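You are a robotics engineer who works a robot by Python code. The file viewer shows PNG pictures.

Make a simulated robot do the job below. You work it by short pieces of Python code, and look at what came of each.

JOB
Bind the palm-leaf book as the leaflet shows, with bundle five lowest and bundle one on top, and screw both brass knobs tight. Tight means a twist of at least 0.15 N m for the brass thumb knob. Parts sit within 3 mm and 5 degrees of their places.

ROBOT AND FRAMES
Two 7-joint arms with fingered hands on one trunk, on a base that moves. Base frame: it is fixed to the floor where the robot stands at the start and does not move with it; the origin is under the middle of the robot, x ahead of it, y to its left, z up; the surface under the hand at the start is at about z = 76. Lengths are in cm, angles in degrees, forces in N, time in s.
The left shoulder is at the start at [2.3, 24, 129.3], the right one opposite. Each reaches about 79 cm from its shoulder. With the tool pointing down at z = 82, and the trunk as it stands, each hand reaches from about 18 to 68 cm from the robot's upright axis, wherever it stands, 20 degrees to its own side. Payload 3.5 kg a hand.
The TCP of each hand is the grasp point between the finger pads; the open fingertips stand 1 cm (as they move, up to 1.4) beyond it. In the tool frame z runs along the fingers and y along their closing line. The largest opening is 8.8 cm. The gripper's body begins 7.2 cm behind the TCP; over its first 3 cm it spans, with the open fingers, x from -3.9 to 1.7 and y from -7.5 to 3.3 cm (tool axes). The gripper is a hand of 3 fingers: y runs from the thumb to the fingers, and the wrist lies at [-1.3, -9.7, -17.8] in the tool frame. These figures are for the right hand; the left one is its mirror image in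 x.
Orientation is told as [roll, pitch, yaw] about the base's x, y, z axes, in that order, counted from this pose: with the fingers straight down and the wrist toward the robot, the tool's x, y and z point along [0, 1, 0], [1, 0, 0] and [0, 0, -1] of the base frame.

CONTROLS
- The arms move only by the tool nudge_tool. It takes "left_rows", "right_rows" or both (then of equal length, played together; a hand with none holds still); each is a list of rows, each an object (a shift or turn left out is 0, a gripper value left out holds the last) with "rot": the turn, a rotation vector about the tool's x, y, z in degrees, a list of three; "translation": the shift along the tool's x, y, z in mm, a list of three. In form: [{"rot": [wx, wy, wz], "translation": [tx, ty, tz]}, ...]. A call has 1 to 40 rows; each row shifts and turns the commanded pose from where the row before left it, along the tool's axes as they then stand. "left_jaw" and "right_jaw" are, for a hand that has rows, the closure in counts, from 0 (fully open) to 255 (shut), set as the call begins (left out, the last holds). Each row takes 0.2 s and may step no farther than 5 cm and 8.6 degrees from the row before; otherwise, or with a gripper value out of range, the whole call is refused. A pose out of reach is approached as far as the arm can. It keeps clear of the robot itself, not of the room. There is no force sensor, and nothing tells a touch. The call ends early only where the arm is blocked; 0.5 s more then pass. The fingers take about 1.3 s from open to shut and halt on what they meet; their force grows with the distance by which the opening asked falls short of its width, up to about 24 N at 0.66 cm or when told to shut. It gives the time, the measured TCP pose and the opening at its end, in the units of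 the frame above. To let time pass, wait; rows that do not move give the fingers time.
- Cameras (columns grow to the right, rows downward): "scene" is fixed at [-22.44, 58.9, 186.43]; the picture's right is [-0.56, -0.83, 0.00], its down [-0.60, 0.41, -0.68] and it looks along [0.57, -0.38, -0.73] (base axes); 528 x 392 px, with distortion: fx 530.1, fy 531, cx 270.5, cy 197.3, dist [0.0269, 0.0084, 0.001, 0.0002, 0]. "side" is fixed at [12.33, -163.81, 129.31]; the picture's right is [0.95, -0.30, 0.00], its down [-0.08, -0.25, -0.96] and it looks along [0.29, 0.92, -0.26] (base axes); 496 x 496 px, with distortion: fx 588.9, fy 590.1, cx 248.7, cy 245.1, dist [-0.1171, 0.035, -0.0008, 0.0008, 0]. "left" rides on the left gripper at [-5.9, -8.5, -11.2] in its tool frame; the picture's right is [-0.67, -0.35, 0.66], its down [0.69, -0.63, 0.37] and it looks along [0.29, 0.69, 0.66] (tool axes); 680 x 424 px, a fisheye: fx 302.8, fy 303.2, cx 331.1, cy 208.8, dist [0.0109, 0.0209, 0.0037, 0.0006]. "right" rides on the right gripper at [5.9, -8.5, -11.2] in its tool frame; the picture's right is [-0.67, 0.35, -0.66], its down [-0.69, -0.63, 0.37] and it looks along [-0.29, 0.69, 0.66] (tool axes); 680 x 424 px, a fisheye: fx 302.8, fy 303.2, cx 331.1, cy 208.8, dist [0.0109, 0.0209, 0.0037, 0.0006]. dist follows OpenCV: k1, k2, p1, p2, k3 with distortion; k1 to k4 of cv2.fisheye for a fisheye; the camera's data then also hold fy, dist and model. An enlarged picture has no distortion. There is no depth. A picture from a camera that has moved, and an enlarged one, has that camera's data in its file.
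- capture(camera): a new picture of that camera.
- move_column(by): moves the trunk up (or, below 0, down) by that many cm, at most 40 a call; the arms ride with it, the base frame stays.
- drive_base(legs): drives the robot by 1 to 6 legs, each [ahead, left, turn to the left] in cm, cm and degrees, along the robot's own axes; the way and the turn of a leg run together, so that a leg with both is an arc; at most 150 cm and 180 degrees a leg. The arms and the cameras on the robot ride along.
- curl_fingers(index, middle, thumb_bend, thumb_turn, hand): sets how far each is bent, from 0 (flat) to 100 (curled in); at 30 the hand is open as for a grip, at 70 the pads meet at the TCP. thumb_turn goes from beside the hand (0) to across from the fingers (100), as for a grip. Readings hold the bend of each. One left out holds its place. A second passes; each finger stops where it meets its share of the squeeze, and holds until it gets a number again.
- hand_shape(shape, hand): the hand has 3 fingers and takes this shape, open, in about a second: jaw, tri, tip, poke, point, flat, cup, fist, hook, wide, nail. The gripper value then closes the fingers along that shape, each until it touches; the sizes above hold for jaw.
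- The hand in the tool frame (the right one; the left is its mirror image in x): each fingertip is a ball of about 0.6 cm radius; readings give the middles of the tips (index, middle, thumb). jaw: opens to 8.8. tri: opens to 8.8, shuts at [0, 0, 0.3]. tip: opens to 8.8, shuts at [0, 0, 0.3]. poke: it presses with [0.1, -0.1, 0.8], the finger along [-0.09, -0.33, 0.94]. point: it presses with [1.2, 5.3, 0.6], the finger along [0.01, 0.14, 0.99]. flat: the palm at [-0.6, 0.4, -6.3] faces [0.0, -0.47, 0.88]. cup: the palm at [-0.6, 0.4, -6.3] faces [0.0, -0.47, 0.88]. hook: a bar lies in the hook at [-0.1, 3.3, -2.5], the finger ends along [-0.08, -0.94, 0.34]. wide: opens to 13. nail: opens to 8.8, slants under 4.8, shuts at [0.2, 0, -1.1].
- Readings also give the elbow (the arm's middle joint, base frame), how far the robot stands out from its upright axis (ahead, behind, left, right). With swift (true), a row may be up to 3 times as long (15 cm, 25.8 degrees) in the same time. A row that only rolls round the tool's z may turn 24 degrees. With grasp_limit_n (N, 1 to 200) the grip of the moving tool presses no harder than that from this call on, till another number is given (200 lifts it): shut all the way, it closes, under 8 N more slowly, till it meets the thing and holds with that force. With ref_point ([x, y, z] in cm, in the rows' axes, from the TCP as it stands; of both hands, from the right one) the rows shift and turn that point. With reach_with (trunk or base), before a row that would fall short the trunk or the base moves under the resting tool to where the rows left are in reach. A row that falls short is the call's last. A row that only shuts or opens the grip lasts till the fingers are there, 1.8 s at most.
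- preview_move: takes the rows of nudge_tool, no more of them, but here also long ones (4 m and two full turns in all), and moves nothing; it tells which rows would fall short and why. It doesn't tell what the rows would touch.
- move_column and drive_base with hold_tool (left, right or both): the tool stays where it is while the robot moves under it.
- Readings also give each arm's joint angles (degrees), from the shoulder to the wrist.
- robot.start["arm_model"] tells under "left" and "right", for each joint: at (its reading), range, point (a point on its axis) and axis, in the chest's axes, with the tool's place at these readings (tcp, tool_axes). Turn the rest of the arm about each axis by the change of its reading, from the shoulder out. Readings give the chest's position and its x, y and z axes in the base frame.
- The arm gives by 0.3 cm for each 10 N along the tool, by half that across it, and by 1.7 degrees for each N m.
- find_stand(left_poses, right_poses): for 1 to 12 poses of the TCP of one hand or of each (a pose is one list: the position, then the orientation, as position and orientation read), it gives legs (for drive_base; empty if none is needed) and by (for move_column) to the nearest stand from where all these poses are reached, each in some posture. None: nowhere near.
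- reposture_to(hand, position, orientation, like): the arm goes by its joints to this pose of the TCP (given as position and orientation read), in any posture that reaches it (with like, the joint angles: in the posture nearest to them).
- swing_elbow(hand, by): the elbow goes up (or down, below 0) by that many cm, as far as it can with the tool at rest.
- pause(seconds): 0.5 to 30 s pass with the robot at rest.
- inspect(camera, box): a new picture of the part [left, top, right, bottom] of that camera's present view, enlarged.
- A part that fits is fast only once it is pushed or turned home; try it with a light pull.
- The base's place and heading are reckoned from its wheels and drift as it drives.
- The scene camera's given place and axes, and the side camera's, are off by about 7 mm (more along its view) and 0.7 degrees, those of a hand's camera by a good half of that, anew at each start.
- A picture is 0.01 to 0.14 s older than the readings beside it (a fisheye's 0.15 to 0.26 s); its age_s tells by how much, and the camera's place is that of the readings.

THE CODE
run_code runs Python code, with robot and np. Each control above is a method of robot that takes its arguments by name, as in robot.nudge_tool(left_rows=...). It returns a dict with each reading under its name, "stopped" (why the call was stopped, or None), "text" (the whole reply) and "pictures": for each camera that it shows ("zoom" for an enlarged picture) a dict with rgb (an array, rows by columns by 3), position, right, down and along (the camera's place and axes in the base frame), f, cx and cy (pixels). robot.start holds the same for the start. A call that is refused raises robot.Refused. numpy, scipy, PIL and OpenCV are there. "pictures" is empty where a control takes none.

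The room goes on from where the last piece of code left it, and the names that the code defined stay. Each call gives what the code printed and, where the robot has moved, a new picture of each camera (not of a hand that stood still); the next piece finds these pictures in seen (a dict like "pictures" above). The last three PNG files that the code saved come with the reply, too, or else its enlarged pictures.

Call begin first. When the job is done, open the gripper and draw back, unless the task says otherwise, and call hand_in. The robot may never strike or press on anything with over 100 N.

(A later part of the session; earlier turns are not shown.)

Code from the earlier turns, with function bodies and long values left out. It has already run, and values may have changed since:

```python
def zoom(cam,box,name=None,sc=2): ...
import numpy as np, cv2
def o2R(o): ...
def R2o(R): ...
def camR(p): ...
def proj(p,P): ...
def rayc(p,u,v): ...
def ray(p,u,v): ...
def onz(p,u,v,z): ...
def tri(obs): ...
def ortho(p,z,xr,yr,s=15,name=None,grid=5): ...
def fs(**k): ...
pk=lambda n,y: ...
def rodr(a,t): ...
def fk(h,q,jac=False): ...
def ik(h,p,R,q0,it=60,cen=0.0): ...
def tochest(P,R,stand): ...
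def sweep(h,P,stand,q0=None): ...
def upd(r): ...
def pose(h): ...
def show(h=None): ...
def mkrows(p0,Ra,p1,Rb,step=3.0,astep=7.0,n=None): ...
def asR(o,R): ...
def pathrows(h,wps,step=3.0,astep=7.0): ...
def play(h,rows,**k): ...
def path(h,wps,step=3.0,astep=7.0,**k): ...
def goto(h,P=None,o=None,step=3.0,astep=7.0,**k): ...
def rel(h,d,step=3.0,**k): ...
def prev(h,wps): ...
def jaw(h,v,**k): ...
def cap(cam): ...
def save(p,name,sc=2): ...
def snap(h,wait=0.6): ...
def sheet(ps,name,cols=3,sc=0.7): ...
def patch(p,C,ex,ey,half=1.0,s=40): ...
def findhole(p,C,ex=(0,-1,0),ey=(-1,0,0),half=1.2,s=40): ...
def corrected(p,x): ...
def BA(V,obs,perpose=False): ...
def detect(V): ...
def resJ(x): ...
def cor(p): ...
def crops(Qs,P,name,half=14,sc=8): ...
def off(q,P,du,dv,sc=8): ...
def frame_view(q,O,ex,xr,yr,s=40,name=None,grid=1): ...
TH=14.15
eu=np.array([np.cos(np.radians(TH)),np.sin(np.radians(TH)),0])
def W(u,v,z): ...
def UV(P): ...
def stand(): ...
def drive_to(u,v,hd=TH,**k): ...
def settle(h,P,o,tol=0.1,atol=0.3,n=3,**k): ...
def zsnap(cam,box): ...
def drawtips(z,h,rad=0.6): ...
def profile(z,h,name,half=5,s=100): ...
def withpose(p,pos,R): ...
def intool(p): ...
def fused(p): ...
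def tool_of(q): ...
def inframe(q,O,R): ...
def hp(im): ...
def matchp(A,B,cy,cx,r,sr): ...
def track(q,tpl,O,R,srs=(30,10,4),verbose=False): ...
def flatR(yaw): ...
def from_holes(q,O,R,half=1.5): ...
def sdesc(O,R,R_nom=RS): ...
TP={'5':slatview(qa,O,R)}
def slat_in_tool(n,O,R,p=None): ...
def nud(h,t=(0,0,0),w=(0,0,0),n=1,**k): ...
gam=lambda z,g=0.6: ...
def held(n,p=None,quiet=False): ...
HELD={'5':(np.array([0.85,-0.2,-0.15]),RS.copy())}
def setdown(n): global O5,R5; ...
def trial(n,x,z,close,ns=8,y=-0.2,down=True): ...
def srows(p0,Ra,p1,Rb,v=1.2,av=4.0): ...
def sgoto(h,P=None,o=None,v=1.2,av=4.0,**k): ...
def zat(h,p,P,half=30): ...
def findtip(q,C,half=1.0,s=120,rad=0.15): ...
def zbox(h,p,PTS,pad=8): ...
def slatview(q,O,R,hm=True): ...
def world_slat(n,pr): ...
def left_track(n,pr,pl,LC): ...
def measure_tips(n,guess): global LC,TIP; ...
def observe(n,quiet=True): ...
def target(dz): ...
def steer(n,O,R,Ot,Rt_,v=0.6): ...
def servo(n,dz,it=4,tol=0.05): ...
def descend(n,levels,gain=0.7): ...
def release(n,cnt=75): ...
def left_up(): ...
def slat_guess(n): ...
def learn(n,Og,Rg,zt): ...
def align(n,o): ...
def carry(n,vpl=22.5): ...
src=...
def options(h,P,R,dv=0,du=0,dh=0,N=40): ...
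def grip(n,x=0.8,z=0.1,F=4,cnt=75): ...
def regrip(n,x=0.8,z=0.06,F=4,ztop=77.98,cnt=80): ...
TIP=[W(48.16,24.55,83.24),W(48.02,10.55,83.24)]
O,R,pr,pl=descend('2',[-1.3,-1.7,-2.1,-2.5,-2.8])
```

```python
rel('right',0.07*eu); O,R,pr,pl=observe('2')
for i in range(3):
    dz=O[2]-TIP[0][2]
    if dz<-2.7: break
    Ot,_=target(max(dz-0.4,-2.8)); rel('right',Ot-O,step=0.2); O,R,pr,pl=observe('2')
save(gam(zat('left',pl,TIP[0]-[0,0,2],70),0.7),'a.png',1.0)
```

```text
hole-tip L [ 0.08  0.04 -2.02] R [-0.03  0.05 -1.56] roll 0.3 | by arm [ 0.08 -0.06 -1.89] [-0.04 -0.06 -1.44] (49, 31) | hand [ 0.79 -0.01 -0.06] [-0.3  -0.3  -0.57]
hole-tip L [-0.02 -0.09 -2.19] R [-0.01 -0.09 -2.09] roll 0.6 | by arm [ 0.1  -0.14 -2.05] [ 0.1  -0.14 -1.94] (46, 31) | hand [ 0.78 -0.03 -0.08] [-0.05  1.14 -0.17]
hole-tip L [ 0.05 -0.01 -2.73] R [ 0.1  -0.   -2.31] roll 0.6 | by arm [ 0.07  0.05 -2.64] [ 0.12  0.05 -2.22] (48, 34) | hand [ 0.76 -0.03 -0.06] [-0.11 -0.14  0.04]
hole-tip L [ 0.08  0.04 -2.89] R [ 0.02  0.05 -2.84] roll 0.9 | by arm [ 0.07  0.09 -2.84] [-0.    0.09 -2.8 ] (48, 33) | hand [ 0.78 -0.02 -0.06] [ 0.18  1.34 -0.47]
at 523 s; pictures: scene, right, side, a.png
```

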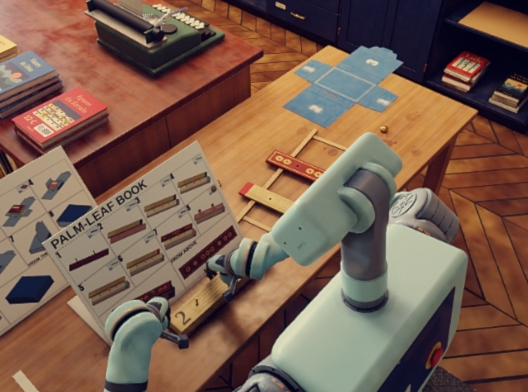

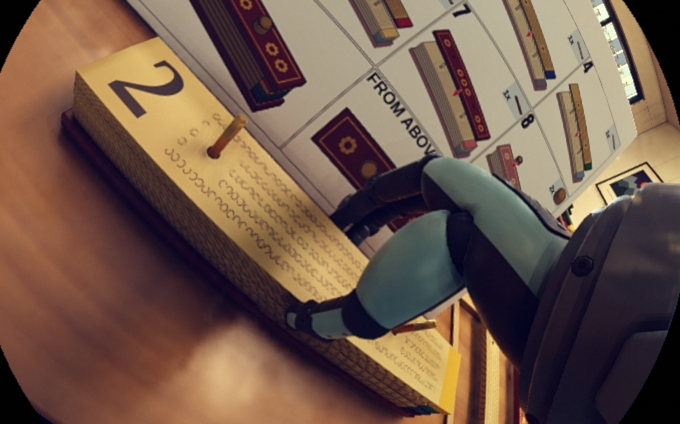

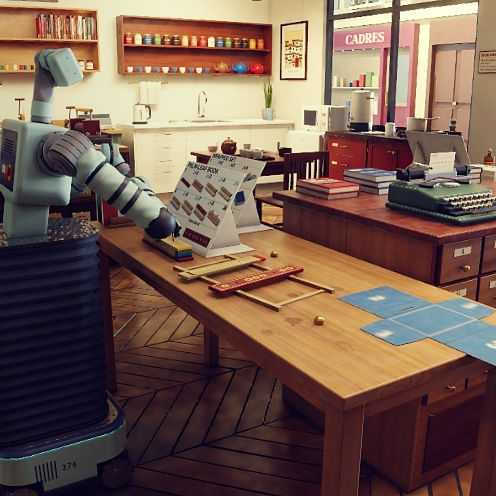

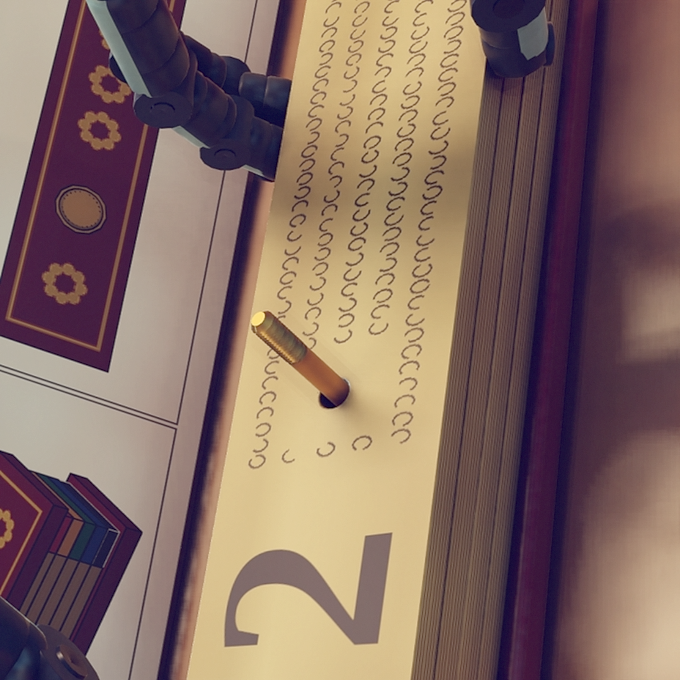

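```python
t=release('2')
left_up(); sgoto('right',W(50,6,91),TH,v=3)
drive_to(4.5,2)
O1,R1=slat_guess('1'); y1=np.degrees(np.arctan2(R1[1,0],R1[0,0]))
sgoto('right',O1+[0,0,9]-1.0*R1[:,0],y1+90,v=3,av=8); show()
p=learn('1',O1,R1,77.96); save(TP['1'][0]*TP['1'][1][:,:,None],'b.png',1.3)
p=grip('1',z=0.09)
```

```text
rests: hole-tip [ 0.04  0.05 -2.94] [ 0.03  0.05 -2.98] [ -0.08   0.17 -76.45] (54, 39, 0.154, 5)
stand [ 4.6   2.24 14.5 ]
left [40.39, 27.88, 96.23] [0.2, -0.2, -34.4] gap 0.84 q [42.0, 47.9, -14.1, 134.2, 103.2, -113.5, 53.0] elb [17.15, 51.46, 96.95]
right [53.74, -1.26, 87.04] [-0.2, -0.3, 113.9] gap 6.45 q [47.8, 49.1, -29.0, 98.3, 125.2, -102.3, -24.3] elb [40.29, -31.11, 98.58]
holes: [54.2  -0.98 78.02] 23.415169942280766 guess [54.63 -0.91 77.96] 24.025085111557082
held 1 O [0.73 0.12 1.77]  tilt(about long, across, up) [-0.    0.16 -0.52] (66, 66, 0.051, 12) | world [54.21 -0.96 78.05] [ 0.03  0.06 23.42] gap 6.57 [42.0, 42.0, 40.0, 99.0]
held 1 O [ 0.71 -0.05  0.11]  tilt(about long, across, up) [-0.07 -0.04  0.48] (65, 65, 0.063, 13) | world [54.2  -0.91 77.94] [ 0.05  0.02 23.47] gap 6.57 [42.0, 42.0, 40.0, 99.0]
held 1 O [0.88 0.07 0.02]  tilt(about long, across, up) [-0.07 -0.11 -0.05] (65, 65, 0.054, 13) | world [54.25 -0.88 77.99] [ 0.06 -0.   23.39] gap 6.57 [42.0, 42.0, 40.0, 99.0]
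held 1 O [ 0.82 -0.13  0.02]  tilt(about long, across, up) [-0.05 -0.11 -0.04] (65, 65, 0.055, 13) | world [54.19 -1.   77.97] [ 0.04 -0.04 23.39] gap 6.57 [42.0, 42.0, 40.0, 99.0]
held 1 O [0.87 0.01 0.1 ]  tilt(about long, across, up) [ 0.33  0.1  -0.04] (65, 65, 0.063, 13) | world [54.15 -0.94 77.99] [ 0.05  0.06 23.43] gap 6.57 [42.0, 42.0, 40.0, 99.0]
held 1 O [ 0.84 -0.5   0.1 ]  tilt(about long, across, up) [0.38 0.1  0.43] (66, 66, 0.061, 13) | world [54.37 -1.41 78.  ] [ 0.11  0.06 23.9 ] gap 4.68 [52.0, 52.0, 45.0, 99.0]
held 1 O [ 0.84 -0.51  0.13]  tilt(about long, across, up) [-0.24  0.27  0.42] (66, 66, 0.051, 13) | world [54.34 -1.4  78.81] [-0.58  0.23 23.85] gap 4.57 [52.0, 52.0, 45.0, 99.0]
held 1 O [ 0.88 -0.5   0.15]  tilt(about long, across, up) [-0.04 -1.48 -0.23] (66, 66, 0.062, 13) | world [54.35 -1.45 78.81] [-0.37 -1.49 23.27] gap 4.62 [52.0, 52.0, 46.0, 99.0]
held 1 O [ 0.88 -0.5   0.14]  tilt(about long, across, up) [ 0.   -1.32 -0.23] (66, 66, 0.065, 13) | world [54.36 -1.44 78.82] [-0.32 -1.34 23.27] gap 4.62 [52.0, 52.0, 46.0, 99.0]
at 553 s; pictures: scene, right, left, side, a.png, b.png
```

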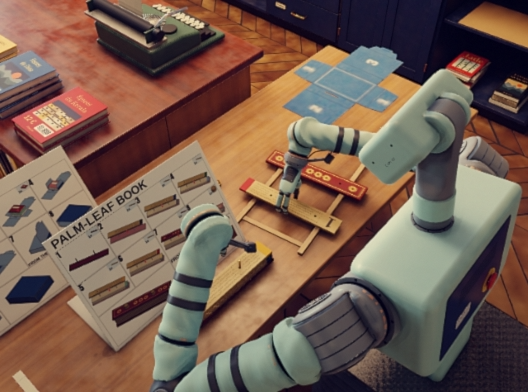

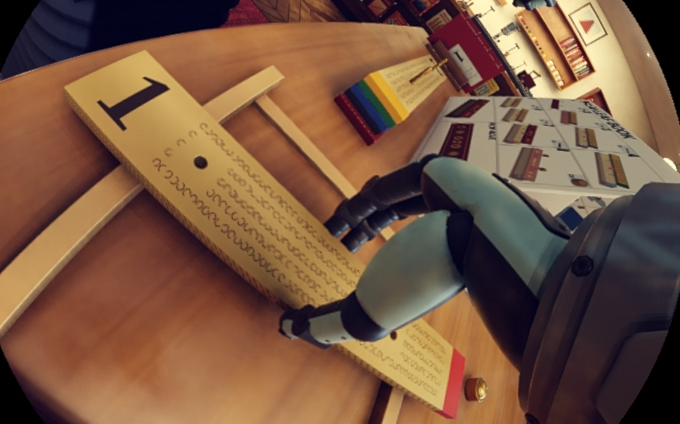

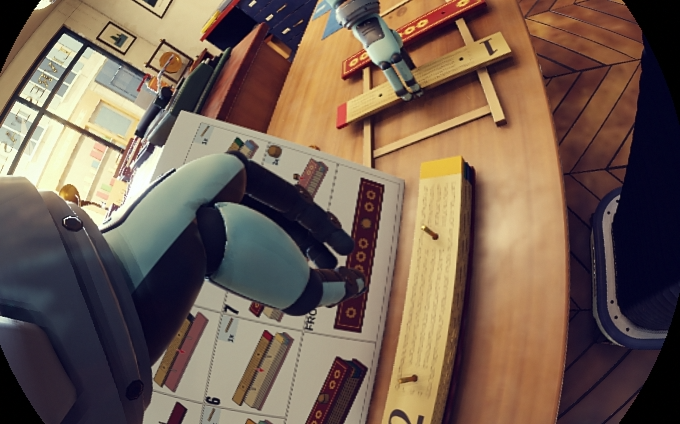

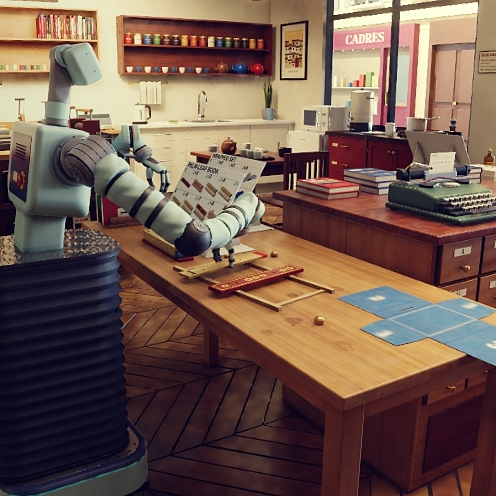

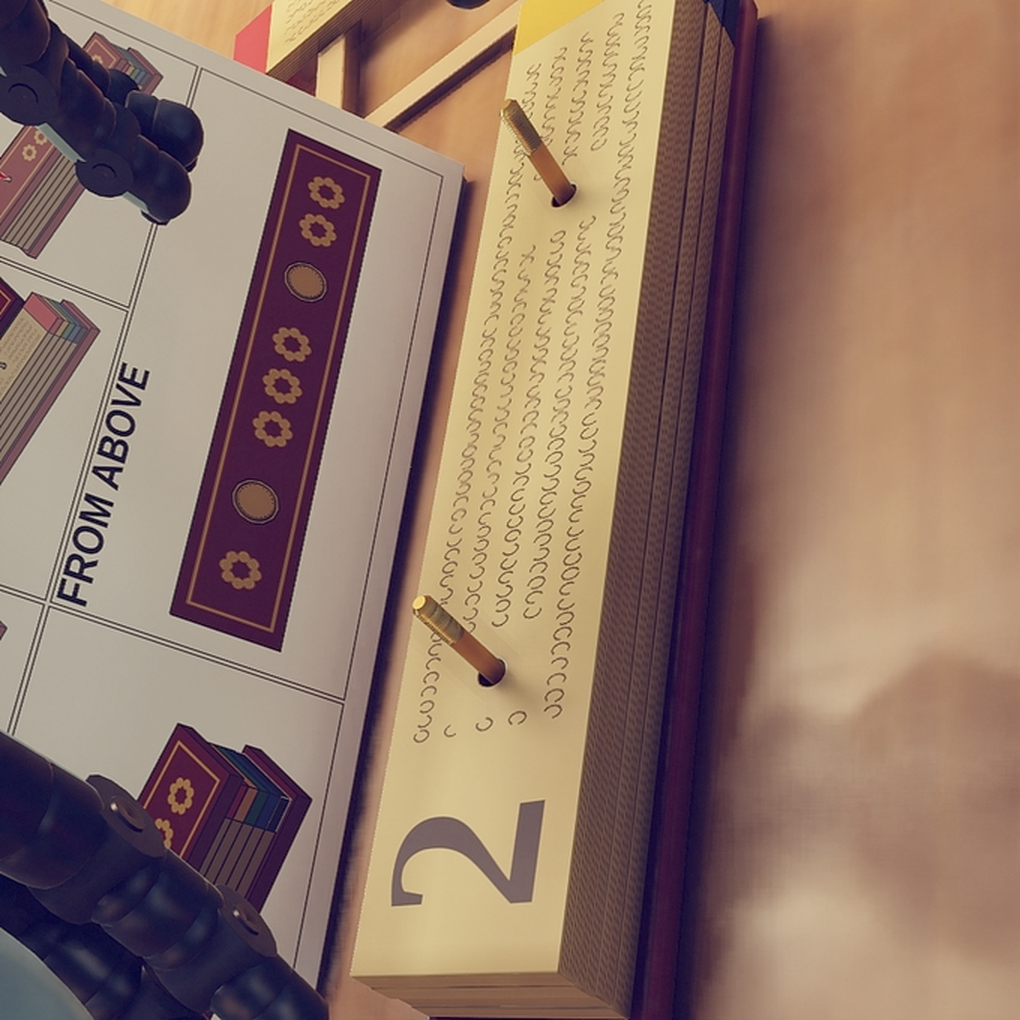

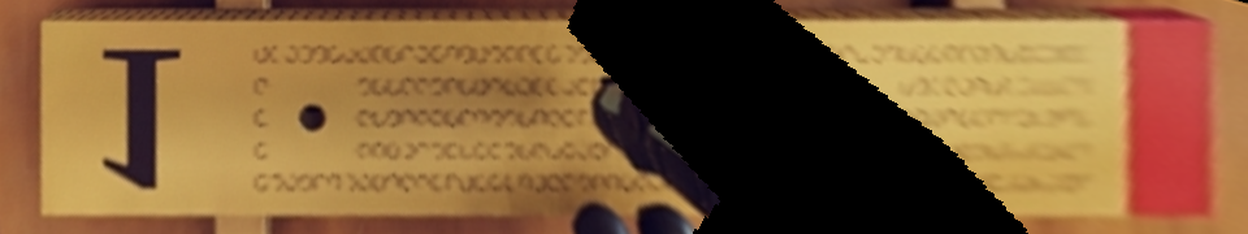

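```python
src2=src[src.index('def measure_tips'):].replace('findtip(zr,Pl,0.45)','findtip(zr,Pl,0.33)'); exec(src2)
carry('1'); show('right')
t,qz=measure_tips('1',TIP)
```

```text
held 1 O [ 0.83 -0.51  0.1 ]  tilt(about long, across, up) [0.43 0.39 0.72] (66, 64, 0.071, 13) | world [54.42 -1.35 81.79] [ 0.1   0.34 24.2 ] gap 4.67 [53.0, 52.0, 46.0, 100.0]
held 1 O [ 0.86 -0.51  0.11]  tilt(about long, across, up) [0.37 0.31 0.07] (66, 64, 0.072, 13) | world [51.93 -1.13 81.6 ] [  0.38   0.57 -75.42] gap 4.68 [53.0, 52.0, 46.0, 99.0]
held 1 O [ 0.86 -0.52  0.1 ]  tilt(about long, across, up) [0.17 1.59 0.86] (66, 64, 0.093, 13) | world [51.31  1.77 86.29] [  0.5    1.5  -74.69] gap 4.66 [53.0, 52.0, 46.0, 99.0]
stand [ 4.92 22.56 14.2 ]
held 1 O [ 0.87 -0.5   0.09]  tilt(about long, across, up) [ 0.02  2.6  -0.35] (66, 64, 0.092, 13) | world [46.36 21.28 86.37] [  0.33   2.52 -75.86] gap 4.6 [53.0, 52.0, 46.0, 99.0]
right [46.31, 26.22, 85.94] [0.1, 0.1, 14.0] gap 4.68 q [36.6, 17.2, -30.3, 121.7, 55.1, -135.1, 94.4] elb [28.74, 0.55, 87.25]
held 1 O [ 0.88 -0.51  0.11]  tilt(about long, across, up) [0.26 0.87 0.3 ] (66, 64, 0.094, 13) | world [45.63 26.94 85.79] [  0.13   0.91 -75.64] gap 4.68 [53.0, 52.0, 46.0, 99.0]
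left sees [45.5  26.98 85.76] [  0.24   0.94 -75.6 ] (55, 34, 0.139, 0)
tip [48.42 24.54 83.24] [48.41 24.56 83.24] tri [48.41 24.56 83.26] [0. 0.] 3.1 2.2
tip [48.25 10.51 83.24] [48.22 10.48 83.24] tri [48.24 10.47 83.22] [0.02 0.02] 2.5 2.1
spacing 14.086356296185278
L only [array([48.38, 24.58, 83.28]), array([48.21, 10.58, 83.28])]
R only [array([48.38, 24.54, 83.32]), array([48.18, 10.54, 83.32])]
disagree [0.02 0.04 0.04]
at 573 s; pictures: scene, right, left, side, a.png
```

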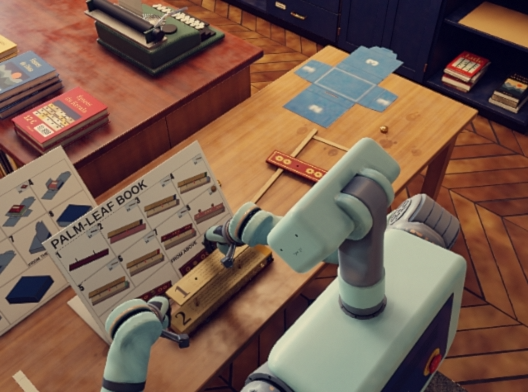

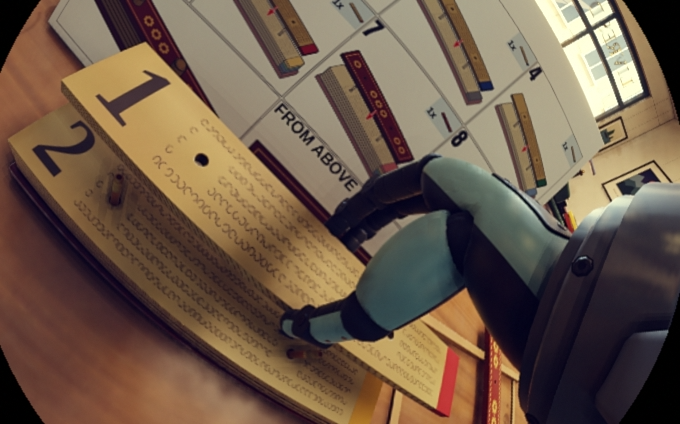

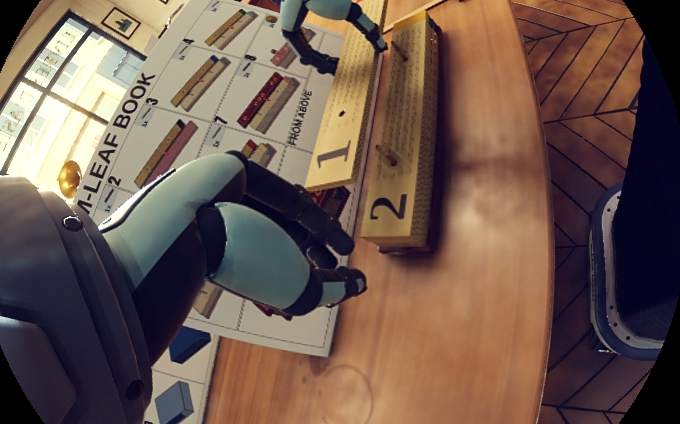

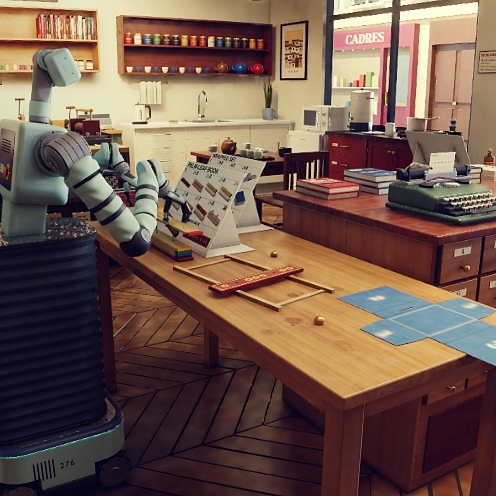

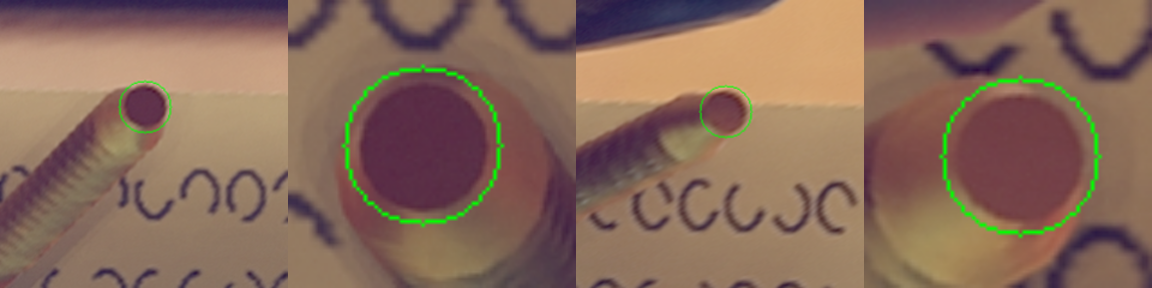

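```python
O,R,pr,pl=observe('1'); steer('1',O,R,*target(2.6))
O,R,pr,pl=servo('1',1.25,tol=0.07)
O,R,pr,pl=descend('1',[0.9,0.65,0.35,0.0,-0.5])
save(gam(zat('left',pl,TIP[0]-[0,0,1],60),0.7),'a.png',1.0)
```

```text
hole-tip L [ 2.3  -2.52  2.58] R [ 2.54 -2.52  2.34] roll 0.2 | by arm [ 2.43 -2.6   2.61] [ 2.67 -2.6   2.37] (55, 34) | hand [ 0.88 -0.51  0.11] [0.25 0.94 0.3 ]
hole-tip L [ 0.16 -0.02  2.55] R [ 0.18 -0.03  2.57] roll -0.1 | by arm [ 0.18 -0.02  2.69] [ 0.19 -0.02  2.72] (53, 36) | hand [ 0.89 -0.52  0.11] [0.25 0.94 0.27]
hole-tip L [-0.04 -0.06  1.26] R [-0.02 -0.06  1.28] roll -0.1 | by arm [ 0.02 -0.06  1.27] [ 0.04 -0.06  1.3 ] (53, 33) | hand [ 0.89 -0.52  0.11] [0.3  0.94 0.27]
hole-tip L [-0.03  0.09  1.3 ] R [-0.01  0.09  1.26] roll 0.2 | by arm [-0.02  0.03  1.31] [0.01 0.03 1.25] (53, 36) | hand [ 0.89 -0.52  0.11] [0.3  0.91 0.27]
hole-tip L [-0.    0.01  1.28] R [-0.06  0.01  1.26] roll -0.2 | by arm [ 0.07 -0.08  1.4 ] [ 0.02 -0.08  1.38] (53, 35) | hand [ 0.89 -0.52  0.11] [0.3  1.05 0.27]
hole-tip L [-0.    0.01  1.27] R [-0.06  0.01  1.27] roll -0.2 | by arm [ 0.07 -0.08  1.38] [ 0.02 -0.08  1.38] (53, 35) | hand [ 0.89 -0.52  0.11] [0.29 0.97 0.26]
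hole-tip L [ 0.25 -0.03  0.81] R [-0.08 -0.02  0.83] roll -0.5 | by arm [ 0.3  -0.06  0.84] [-0.03 -0.05  0.85] (53, 36) | hand [ 0.9  -0.47  0.13] [-0.08  0.93 -0.84]
hole-tip L [ 0.04 -0.12  0.73] R [ 0.04 -0.12  0.64] roll 0.2 | by arm [-0.04 -0.18  0.83] [-0.04 -0.18  0.76] (53, 32) | hand [ 0.89 -0.48  0.11] [ 0.11  1.47 -0.51]
hole-tip L [ 0.07 -0.02 -0.08] R [ 0.1  -0.01  0.57] roll 0.1 | by arm [ 0.16 -0.05 -0.01] [ 0.17 -0.03  0.66] (53, 40) | hand [ 0.87 -0.49  0.16] [ 0.05 -1.57 -0.41]
shifted in hand [-0.24 -2.55 -0.67]
at 586 s; pictures: scene, right, side, a.png
```

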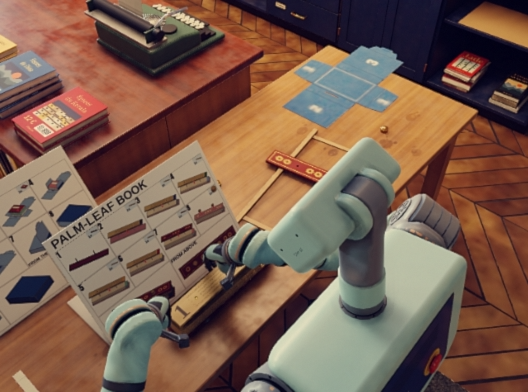

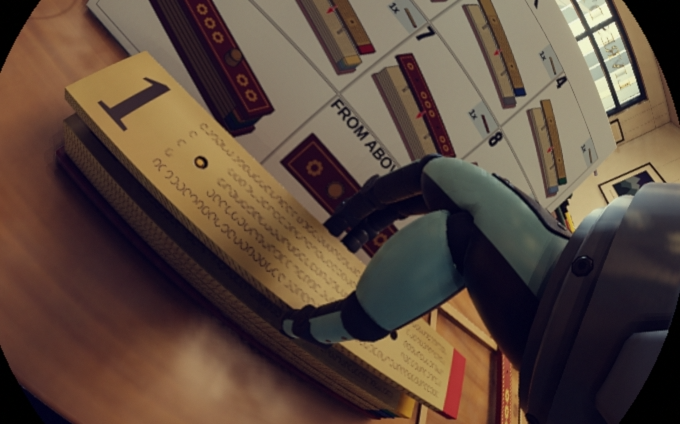

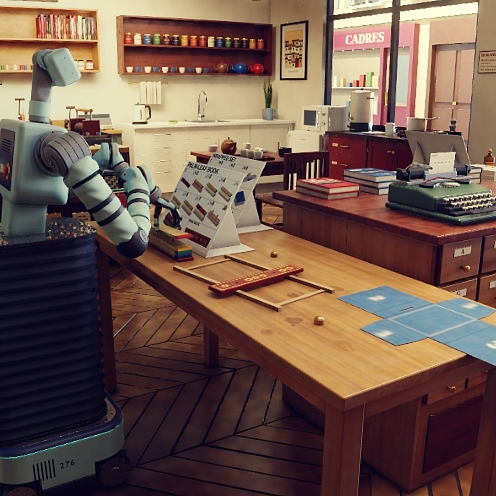

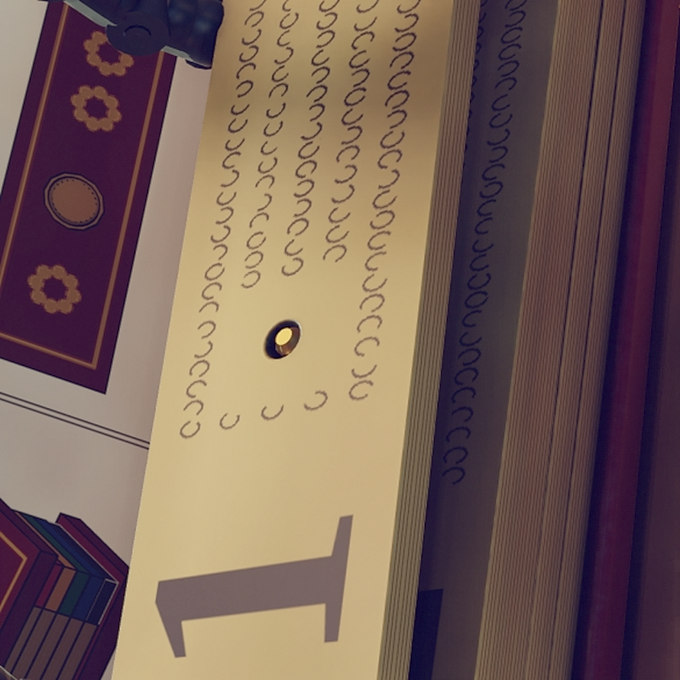

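```python
def creep(n,O,R,goal,step=0.3,it=8):
    for i in range(it):
        dz=O[2]-TIP[0][2]
        if dz<goal+0.1: break
        Ot,Rt_=target(max(dz-step,goal)); dy=np.degrees(np.arctan2(Rt_[1,0],Rt_[0,0])-np.arctan2(R[1,0],R[0,0]))
        P,Rr=pose('right'); goto('right',P+Ot-O,flatR(0.5*dy)@Rr,step=0.2); O,R,pr,pl=observe(n)
        if abs(np.degrees(np.arcsin(R[2,0])))>4 or HELD[n][0][2]<-0.2: print('tilted'); break
    return O,R,pr,pl
rel('right',-0.1*eu); O,R,pr,pl=observe('1')
O,R,pr,pl=creep('1',O,R,-0.5,0.25,4)
save(gam(zat('left',pl,TIP[0]-[0,0,1],60),0.7),'a.png',1.0)
```

```text
hole-tip L [-0.1  -0.04 -0.01] R [ 0.02 -0.03  0.39] roll 0.2 | by arm [ 0.02 -0.05  0.1 ] [ 0.15 -0.05  0.54] (52, 37) | hand [ 0.87 -0.49  0.14] [ 0.08 -0.68 -0.02]
hole-tip L [-0.12  0.09 -0.19] R [0.03 0.1  0.21] roll 0.1 | by arm [-0.08  0.13 -0.14] [0.07 0.14 0.28] (53, 37) | hand [ 0.86 -0.49  0.14] [ 0.06 -0.56  0.09]
hole-tip L [-0.03  0.07 -0.45] R [ 0.03  0.08 -0.03] roll 0.1 | by arm [ 0.06  0.   -0.39] [0.13 0.01 0.06] (50, 38) | hand [ 0.85 -0.49  0.14] [ 0.04 -0.6   0.22]
hole-tip L [-0.04 -0.   -0.65] R [ 0.02  0.   -0.24] roll 0.1 | by arm [ 0.03 -0.06 -0.69] [ 0.09 -0.05 -0.25] (49, 36) | hand [ 0.85 -0.49  0.14] [ 0.06 -0.61  0.22]
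at 591 s; pictures: scene, right, side, a.png
```

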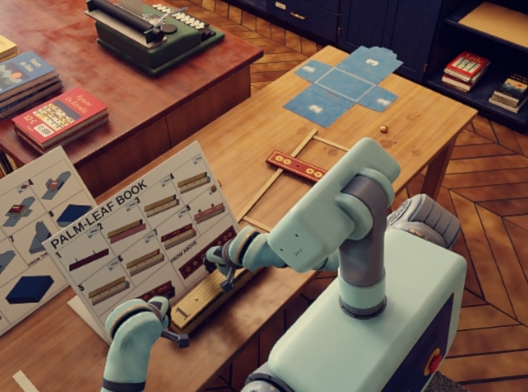

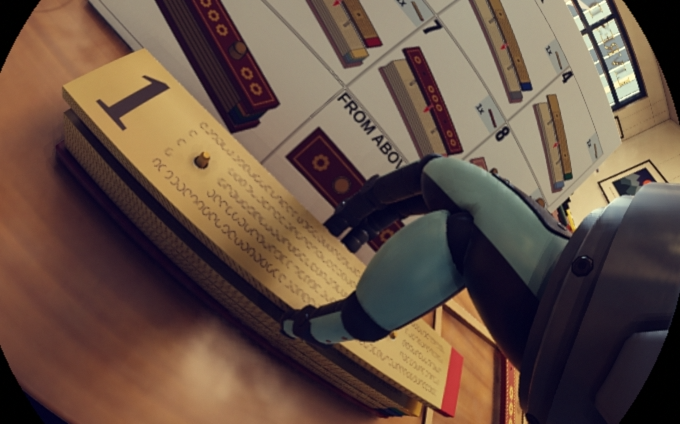

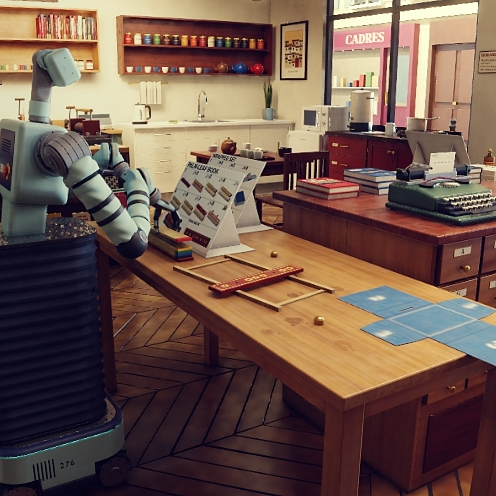

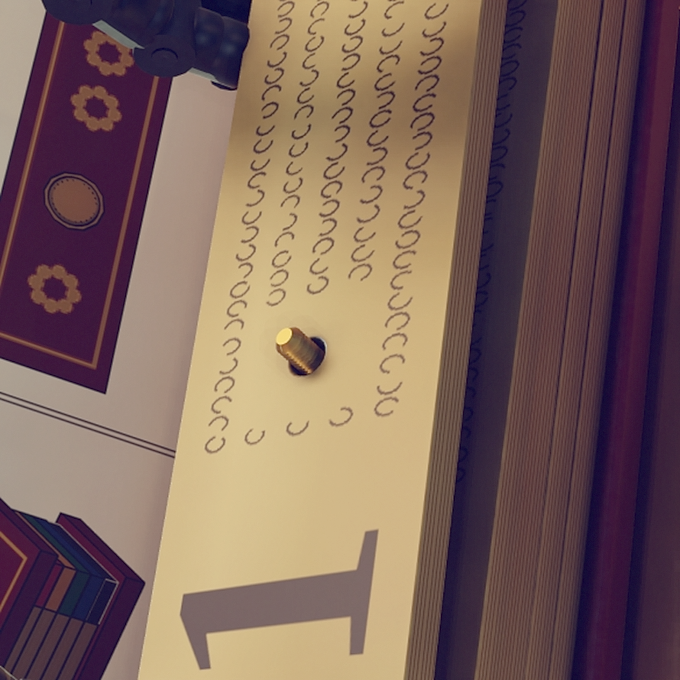

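```python
O,R,pr,pl=creep('1',O,R,-2.05,0.4,7)
assert O[2]-TIP[0][2]<-1.8
t=release('1')
left_up(); sgoto('right',W(50,6,91),TH,v=3)
drive_to(5,-12)
Oc,Rc=slat_guess('c'); yc=np.degrees(np.arctan2(Rc[1,0],Rc[0,0]))
sgoto('right',Oc+[0,0,9]-1.0*Rc[:,0],yc+90,v=3,av=8); show()
p=learn('c',Oc,Rc,78.14); save(TP['c'][0]*TP['c'][1][:,:,None],'b.png',1.3); held('c');
```

```text
hole-tip L [ 0.02 -0.05 -1.04] R [ 0.09 -0.04 -0.62] roll 0.1 | by arm [ 0.11 -0.11 -0.93] [ 0.16 -0.1  -0.5 ] (48, 38) | hand [ 0.85 -0.49  0.14] [ 0.07 -0.62  0.2 ]
hole-tip L [-0.06  0.07 -1.34] R [-0.    0.08 -0.93] roll 0.1 | by arm [-0.05  0.07 -1.29] [ 0.01  0.07 -0.86] (48, 37) | hand [ 0.85 -0.49  0.14] [ 0.07 -0.62  0.21]
hole-tip L [-0.05  0.04 -1.76] R [-0.11  0.05 -1.34] roll -0.0 | by arm [ 0.02  0.04 -1.74] [-0.05  0.05 -1.31] (47, 34) | hand [ 0.85 -0.49  0.14] [ 0.06 -0.63  0.22]
hole-tip L [ 0.07 -0.09 -2.07] R [-0.03 -0.09 -1.9 ] roll 0.0 | by arm [ 0.07 -0.16 -2.06] [-0.06 -0.16 -1.89] (45, 34) | hand [ 0.86 -0.48  0.13] [0.1  0.41 0.05]
rests: hole-tip [ 0.07 -0.11 -2.15] [-0.03 -0.11 -2.2 ] [ -0.    0.2 -77. ] (55, 45, 0.126, 8)
stand [  4.8  -11.06  13.8 ]
left [44.01, 14.78, 95.91] [-0.2, 0.3, -34.5] gap 0.84 q [41.7, 47.5, -14.5, 134.1, 102.8, -114.0, 53.7] elb [20.95, 38.32, 96.93]
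right [59.89, -15.36, 87.15] [0.0, 0.2, 114.0] gap 6.39 q [45.8, 34.6, -11.9, 90.5, 125.6, -128.3, -15.9] elb [43.03, -39.1, 94.26]
holes: [ 60.26 -14.71  78.15] 23.402806297356378 guess [ 60.93 -14.97  78.13] 24.086379119125134
held c O [-0.11  0.45  2.67]  tilt(about long, across, up) [-0.34  0.09 -0.92] (53, 53, 0.011, 17) | world [ 60.26 -14.71  78.15] [-0.02 -0.   23.4 ] gap 1.52 [65.0, 64.0, 63.0, 100.0]
at 613 s; pictures: scene, right, left, side, a.png, b.png
```

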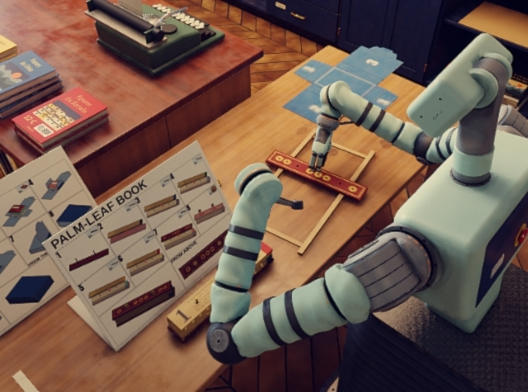

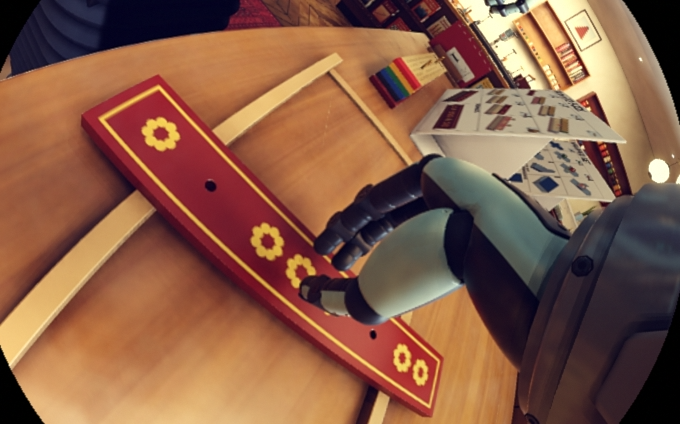

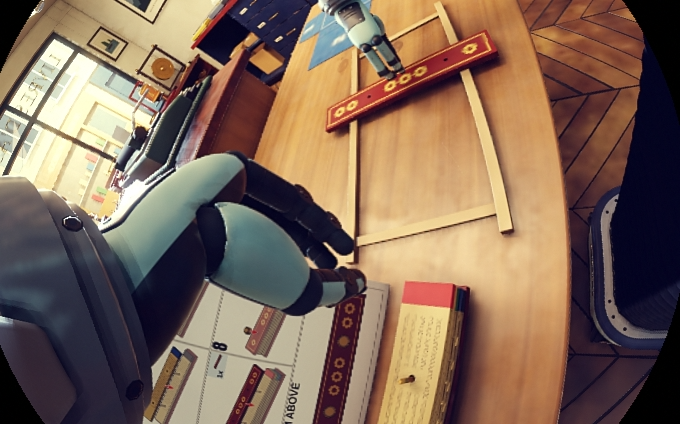

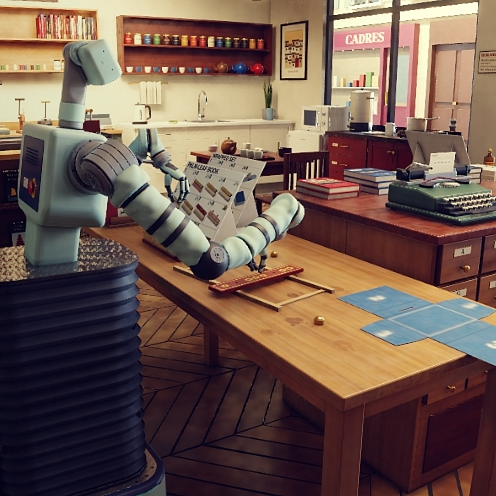

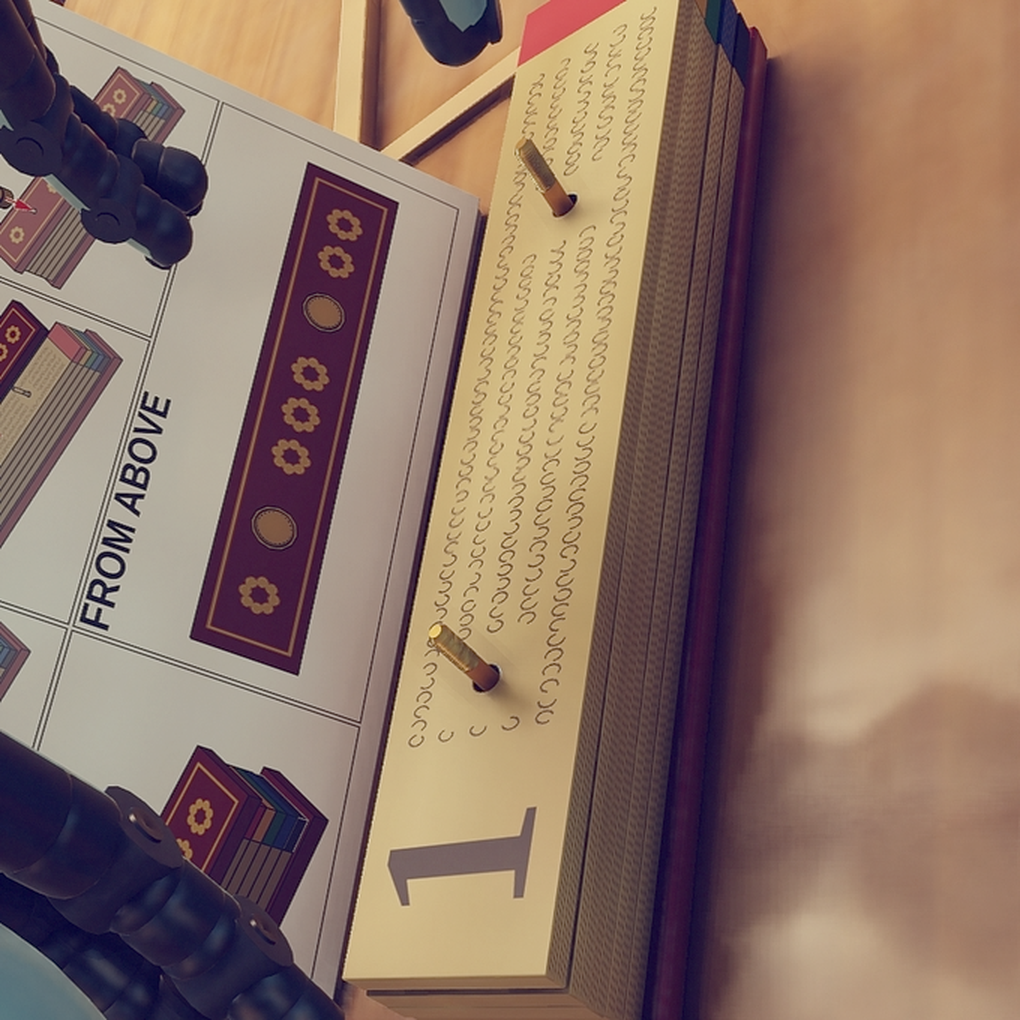

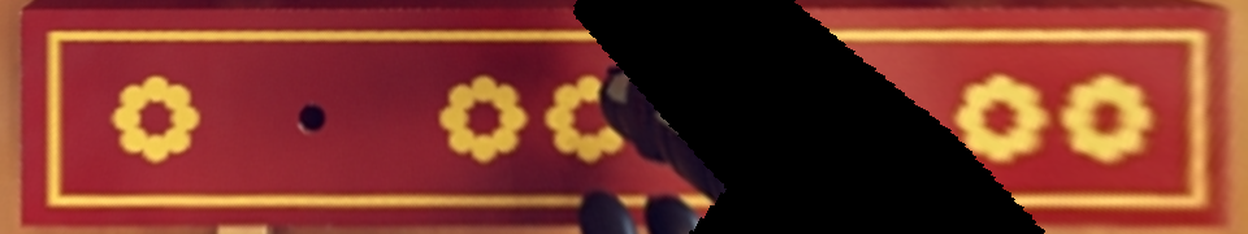

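```python
p=grip('c',x=0.8,z=0.0,F=5,cnt=52)
```

```text
held c O [ 0.94 -0.02  1.75]  tilt(about long, across, up) [0.11 0.02 0.04] (48, 48, 0.052, 17) | world [ 60.31 -14.64  78.25] [ 0.07 -0.03 23.42] gap 6.89 [39.0, 39.0, 39.0, 98.0]
held c O [ 0.81  0.06 -0.04]  tilt(about long, across, up) [0.06 0.   0.05] (46, 44, 0.046, 17) | world [ 60.29 -14.74  78.18] [-0.05 -0.03 23.46] gap 6.89 [39.0, 39.0, 39.0, 98.0]
held c O [ 0.8  -0.07 -0.04]  tilt(about long, across, up) [-0.01  0.01  0.06] (46, 45, 0.051, 17) | world [ 60.35 -14.87  78.18] [-0.12 -0.03 23.46] gap 5.17 [46.0, 46.0, 47.0, 99.0]
held c O [ 0.79 -0.07 -0.03]  tilt(about long, across, up) [0.16 0.95 0.23] (46, 46, 0.052, 17) | world [ 60.28 -14.74  79.08] [ 0.1   0.96 23.64] gap 5.17 [46.0, 46.0, 47.0, 99.0]
held c O [ 0.79 -0.05 -0.02]  tilt(about long, across, up) [ 0.27  0.97 -0.53] (46, 46, 0.051, 17) | world [ 60.33 -14.82  78.98] [ 0.23  0.96 22.81] gap 5.22 [46.0, 46.0, 47.0, 99.0]
held c O [ 0.8  -0.05 -0.02]  tilt(about long, across, up) [ 0.29  0.97 -0.65] (46, 46, 0.056, 17) | world [ 60.33 -14.82  78.97] [ 0.25  0.96 22.69] gap 5.22 [46.0, 46.0, 47.0, 99.0]
at 623 s; pictures: scene, right, side
```

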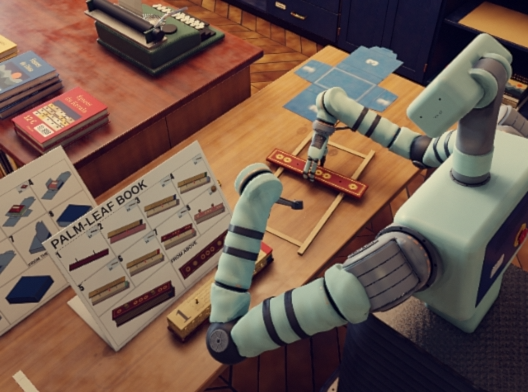

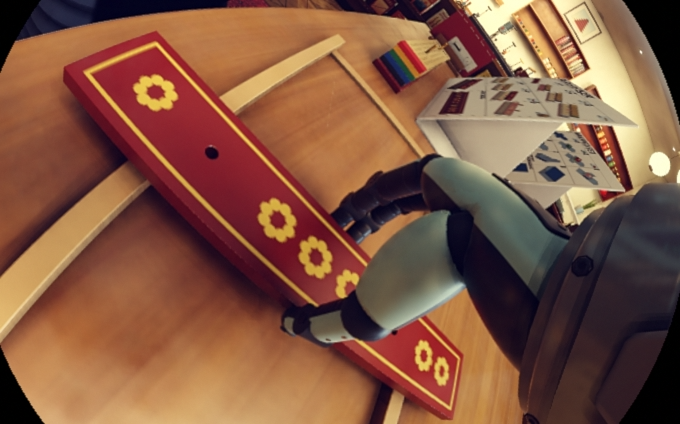

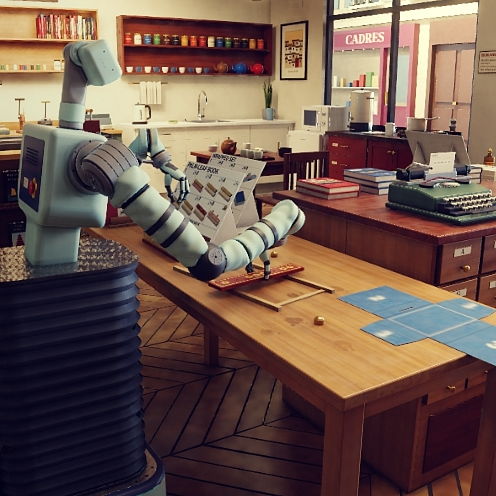

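```python
carry('c'); show('right')
sgoto('right',W(52.2,14,86.0),TH)
t,qz=measure_tips('c',TIP)
```

```text
held c O [ 0.75 -0.09 -0.01]  tilt(about long, across, up) [0.42 0.87 0.35] (46, 46, 0.051, 17) | world [ 60.35 -14.62  81.79] [ 0.38  0.84 23.72] gap 5.33 [46.0, 46.0, 46.0, 100.0]
held c O [ 0.77 -0.09 -0.02]  tilt(about long, across, up) [-0.28  1.4   0.93] (46, 43, 0.109, 17) | world [ 55.65 -14.16  81.79] [ -0.54   1.55 -75.01] gap 5.16 [46.0, 46.0, 47.0, 100.0]
held c O [ 0.79 -0.1   0.  ]  tilt(about long, across, up) [ 0.36  0.33 -0.  ] (46, 40, 0.116, 17) | world [ 55.3  -10.95  86.27] [  0.4    0.04 -76.4 ] gap 5.28 [46.0, 46.0, 46.0, 99.0]
stand [ 4.7  22.63 14.3 ]
held c O [ 0.8  -0.1   0.02]  tilt(about long, across, up) [ 0.36 -0.34  0.04] (46, 44, 0.181, 17) | world [46.51 21.54 86.24] [  0.58  -0.63 -76.08] gap 5.28 [46.0, 46.0, 46.0, 99.0]
right [46.55, 26.15, 86.21] [0.0, 0.3, 14.3] gap 5.28 q [35.1, 11.8, -25.8, 120.1, 50.7, -134.6, 86.8] elb [26.71, 2.15, 86.51]
held c O [ 0.8  -0.1   0.02]  tilt(about long, across, up) [ 0.25 -0.24  0.04] (46, 43, 0.152, 17) | world [47.05 27.11 85.85] [  0.74  -0.39 -76.17] gap 5.27 [46.0, 46.0, 46.0, 99.0]
left sees [47.26 26.86 85.59] [  1.24  -1.03 -76.94] (31, 11, 0.736, 0)
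tip [48.18 24.66 83.3 ] [47.95 24.69 83.3 ] tri [48.02 24.71 83.37] [0.09 0.09] 4.0 1.3
tip [48.01 10.74 83.3 ] [48.11 10.49 83.3 ] tri [48.21 10.3  83.04] [0.01 0.01] 2.8 2.8
spacing 14.415472250402388
L only [array([48.26, 24.59, 83.21]), array([48.08, 10.59, 83.21])]
R only [array([47.89, 24.62, 83.49]), array([48.05, 10.62, 83.49])]
disagree [0.36 0.06 0.28]
at 645 s; pictures: scene, right, left, side, a.png
```

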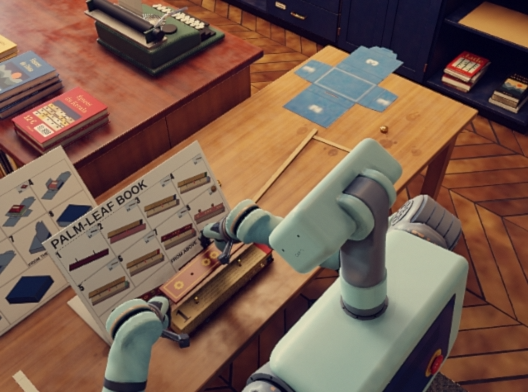

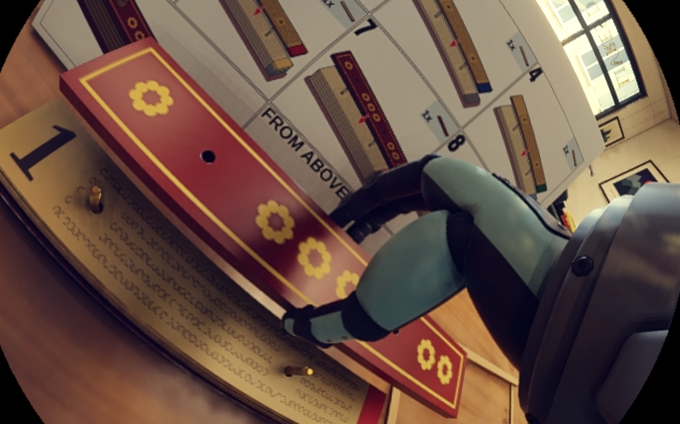

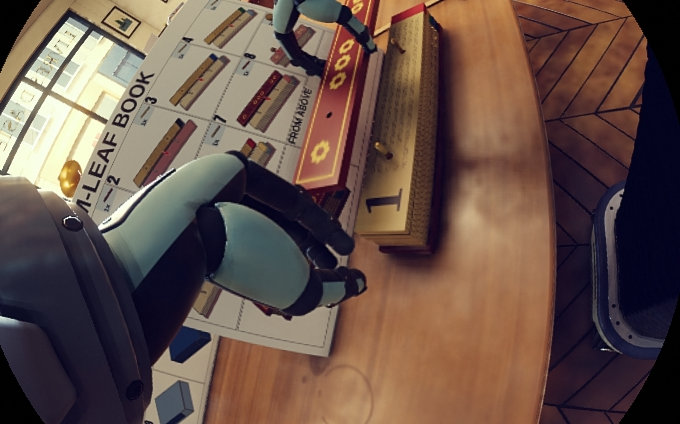

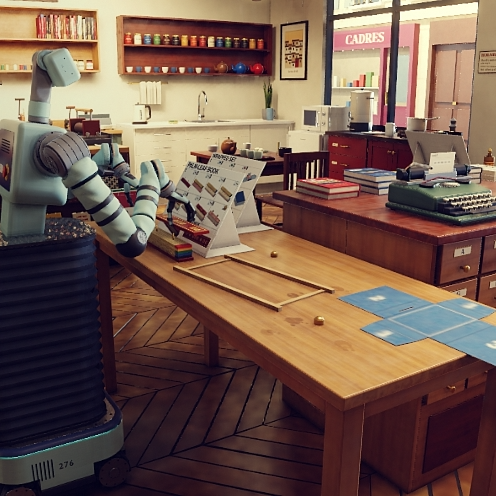

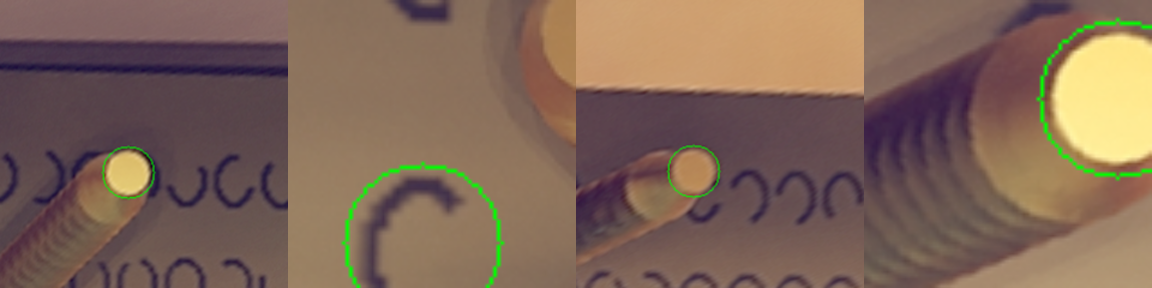

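```python
hp0=hp
def hp(im):
    f=im.astype(np.float32); y=np.clip(f[:,:,1]-f[:,:,2],0,None)
    y=y/(cv2.GaussianBlur(cv2.dilate(y,np.ones((41,41))),(0,0),15)+15)
    y=np.clip((y-0.3)/0.4,0,1)*0.5
    return cv2.GaussianBlur(y,(0,0),1.5)
exec(src[src.index('def measure_tips'):])
t,qz=measure_tips('c',[W(48.25,24.59,83.25),W(48.08,10.59,83.25)])
a=slatview(qz,t[0],t[1])[0]; b=TP['c'][0]
g=lambda x:np.dstack([(hp(x)*500).astype(np.uint8)]*3)
sheet([a,b,g(a),g(b)],'b.png',1,1.3)
```

```text
held c O [ 0.91 -0.6  -0.67]  tilt(about long, across, up) [-1.73 -0.28 -4.09] (24, 5, 0.973, 1) | world [46.53 27.1  86.54] [ -1.21  -0.45 -80.3 ] gap 5.29 [46.0, 46.0, 46.0, 99.0]
left sees [47.12 27.02 85.73] [  0.49   3.94 -76.55] (26, 19, 0.161, 0)
tip [48.21 24.62 83.25] [48.23 24.35 83.25] tri [48.34 24.46 83.04] [0.03 0.03] 3.7 2.4
tip [48.03 10.66 83.25] [47.91 10.91 83.25] tri [47.83 11.06 83.49] [0. 0.] 2.8 2.2
spacing 13.412618415976128
L only [array([48.25, 24.58, 83.2 ]), array([48.07, 10.58, 83.2 ])]
R only [array([48.43, 24.59, 82.7 ]), array([48.1 , 10.59, 82.7 ])]
disagree [0.18 0.05 0.5 ]
at 646 s; pictures: scene, side, a.png, b.png
```

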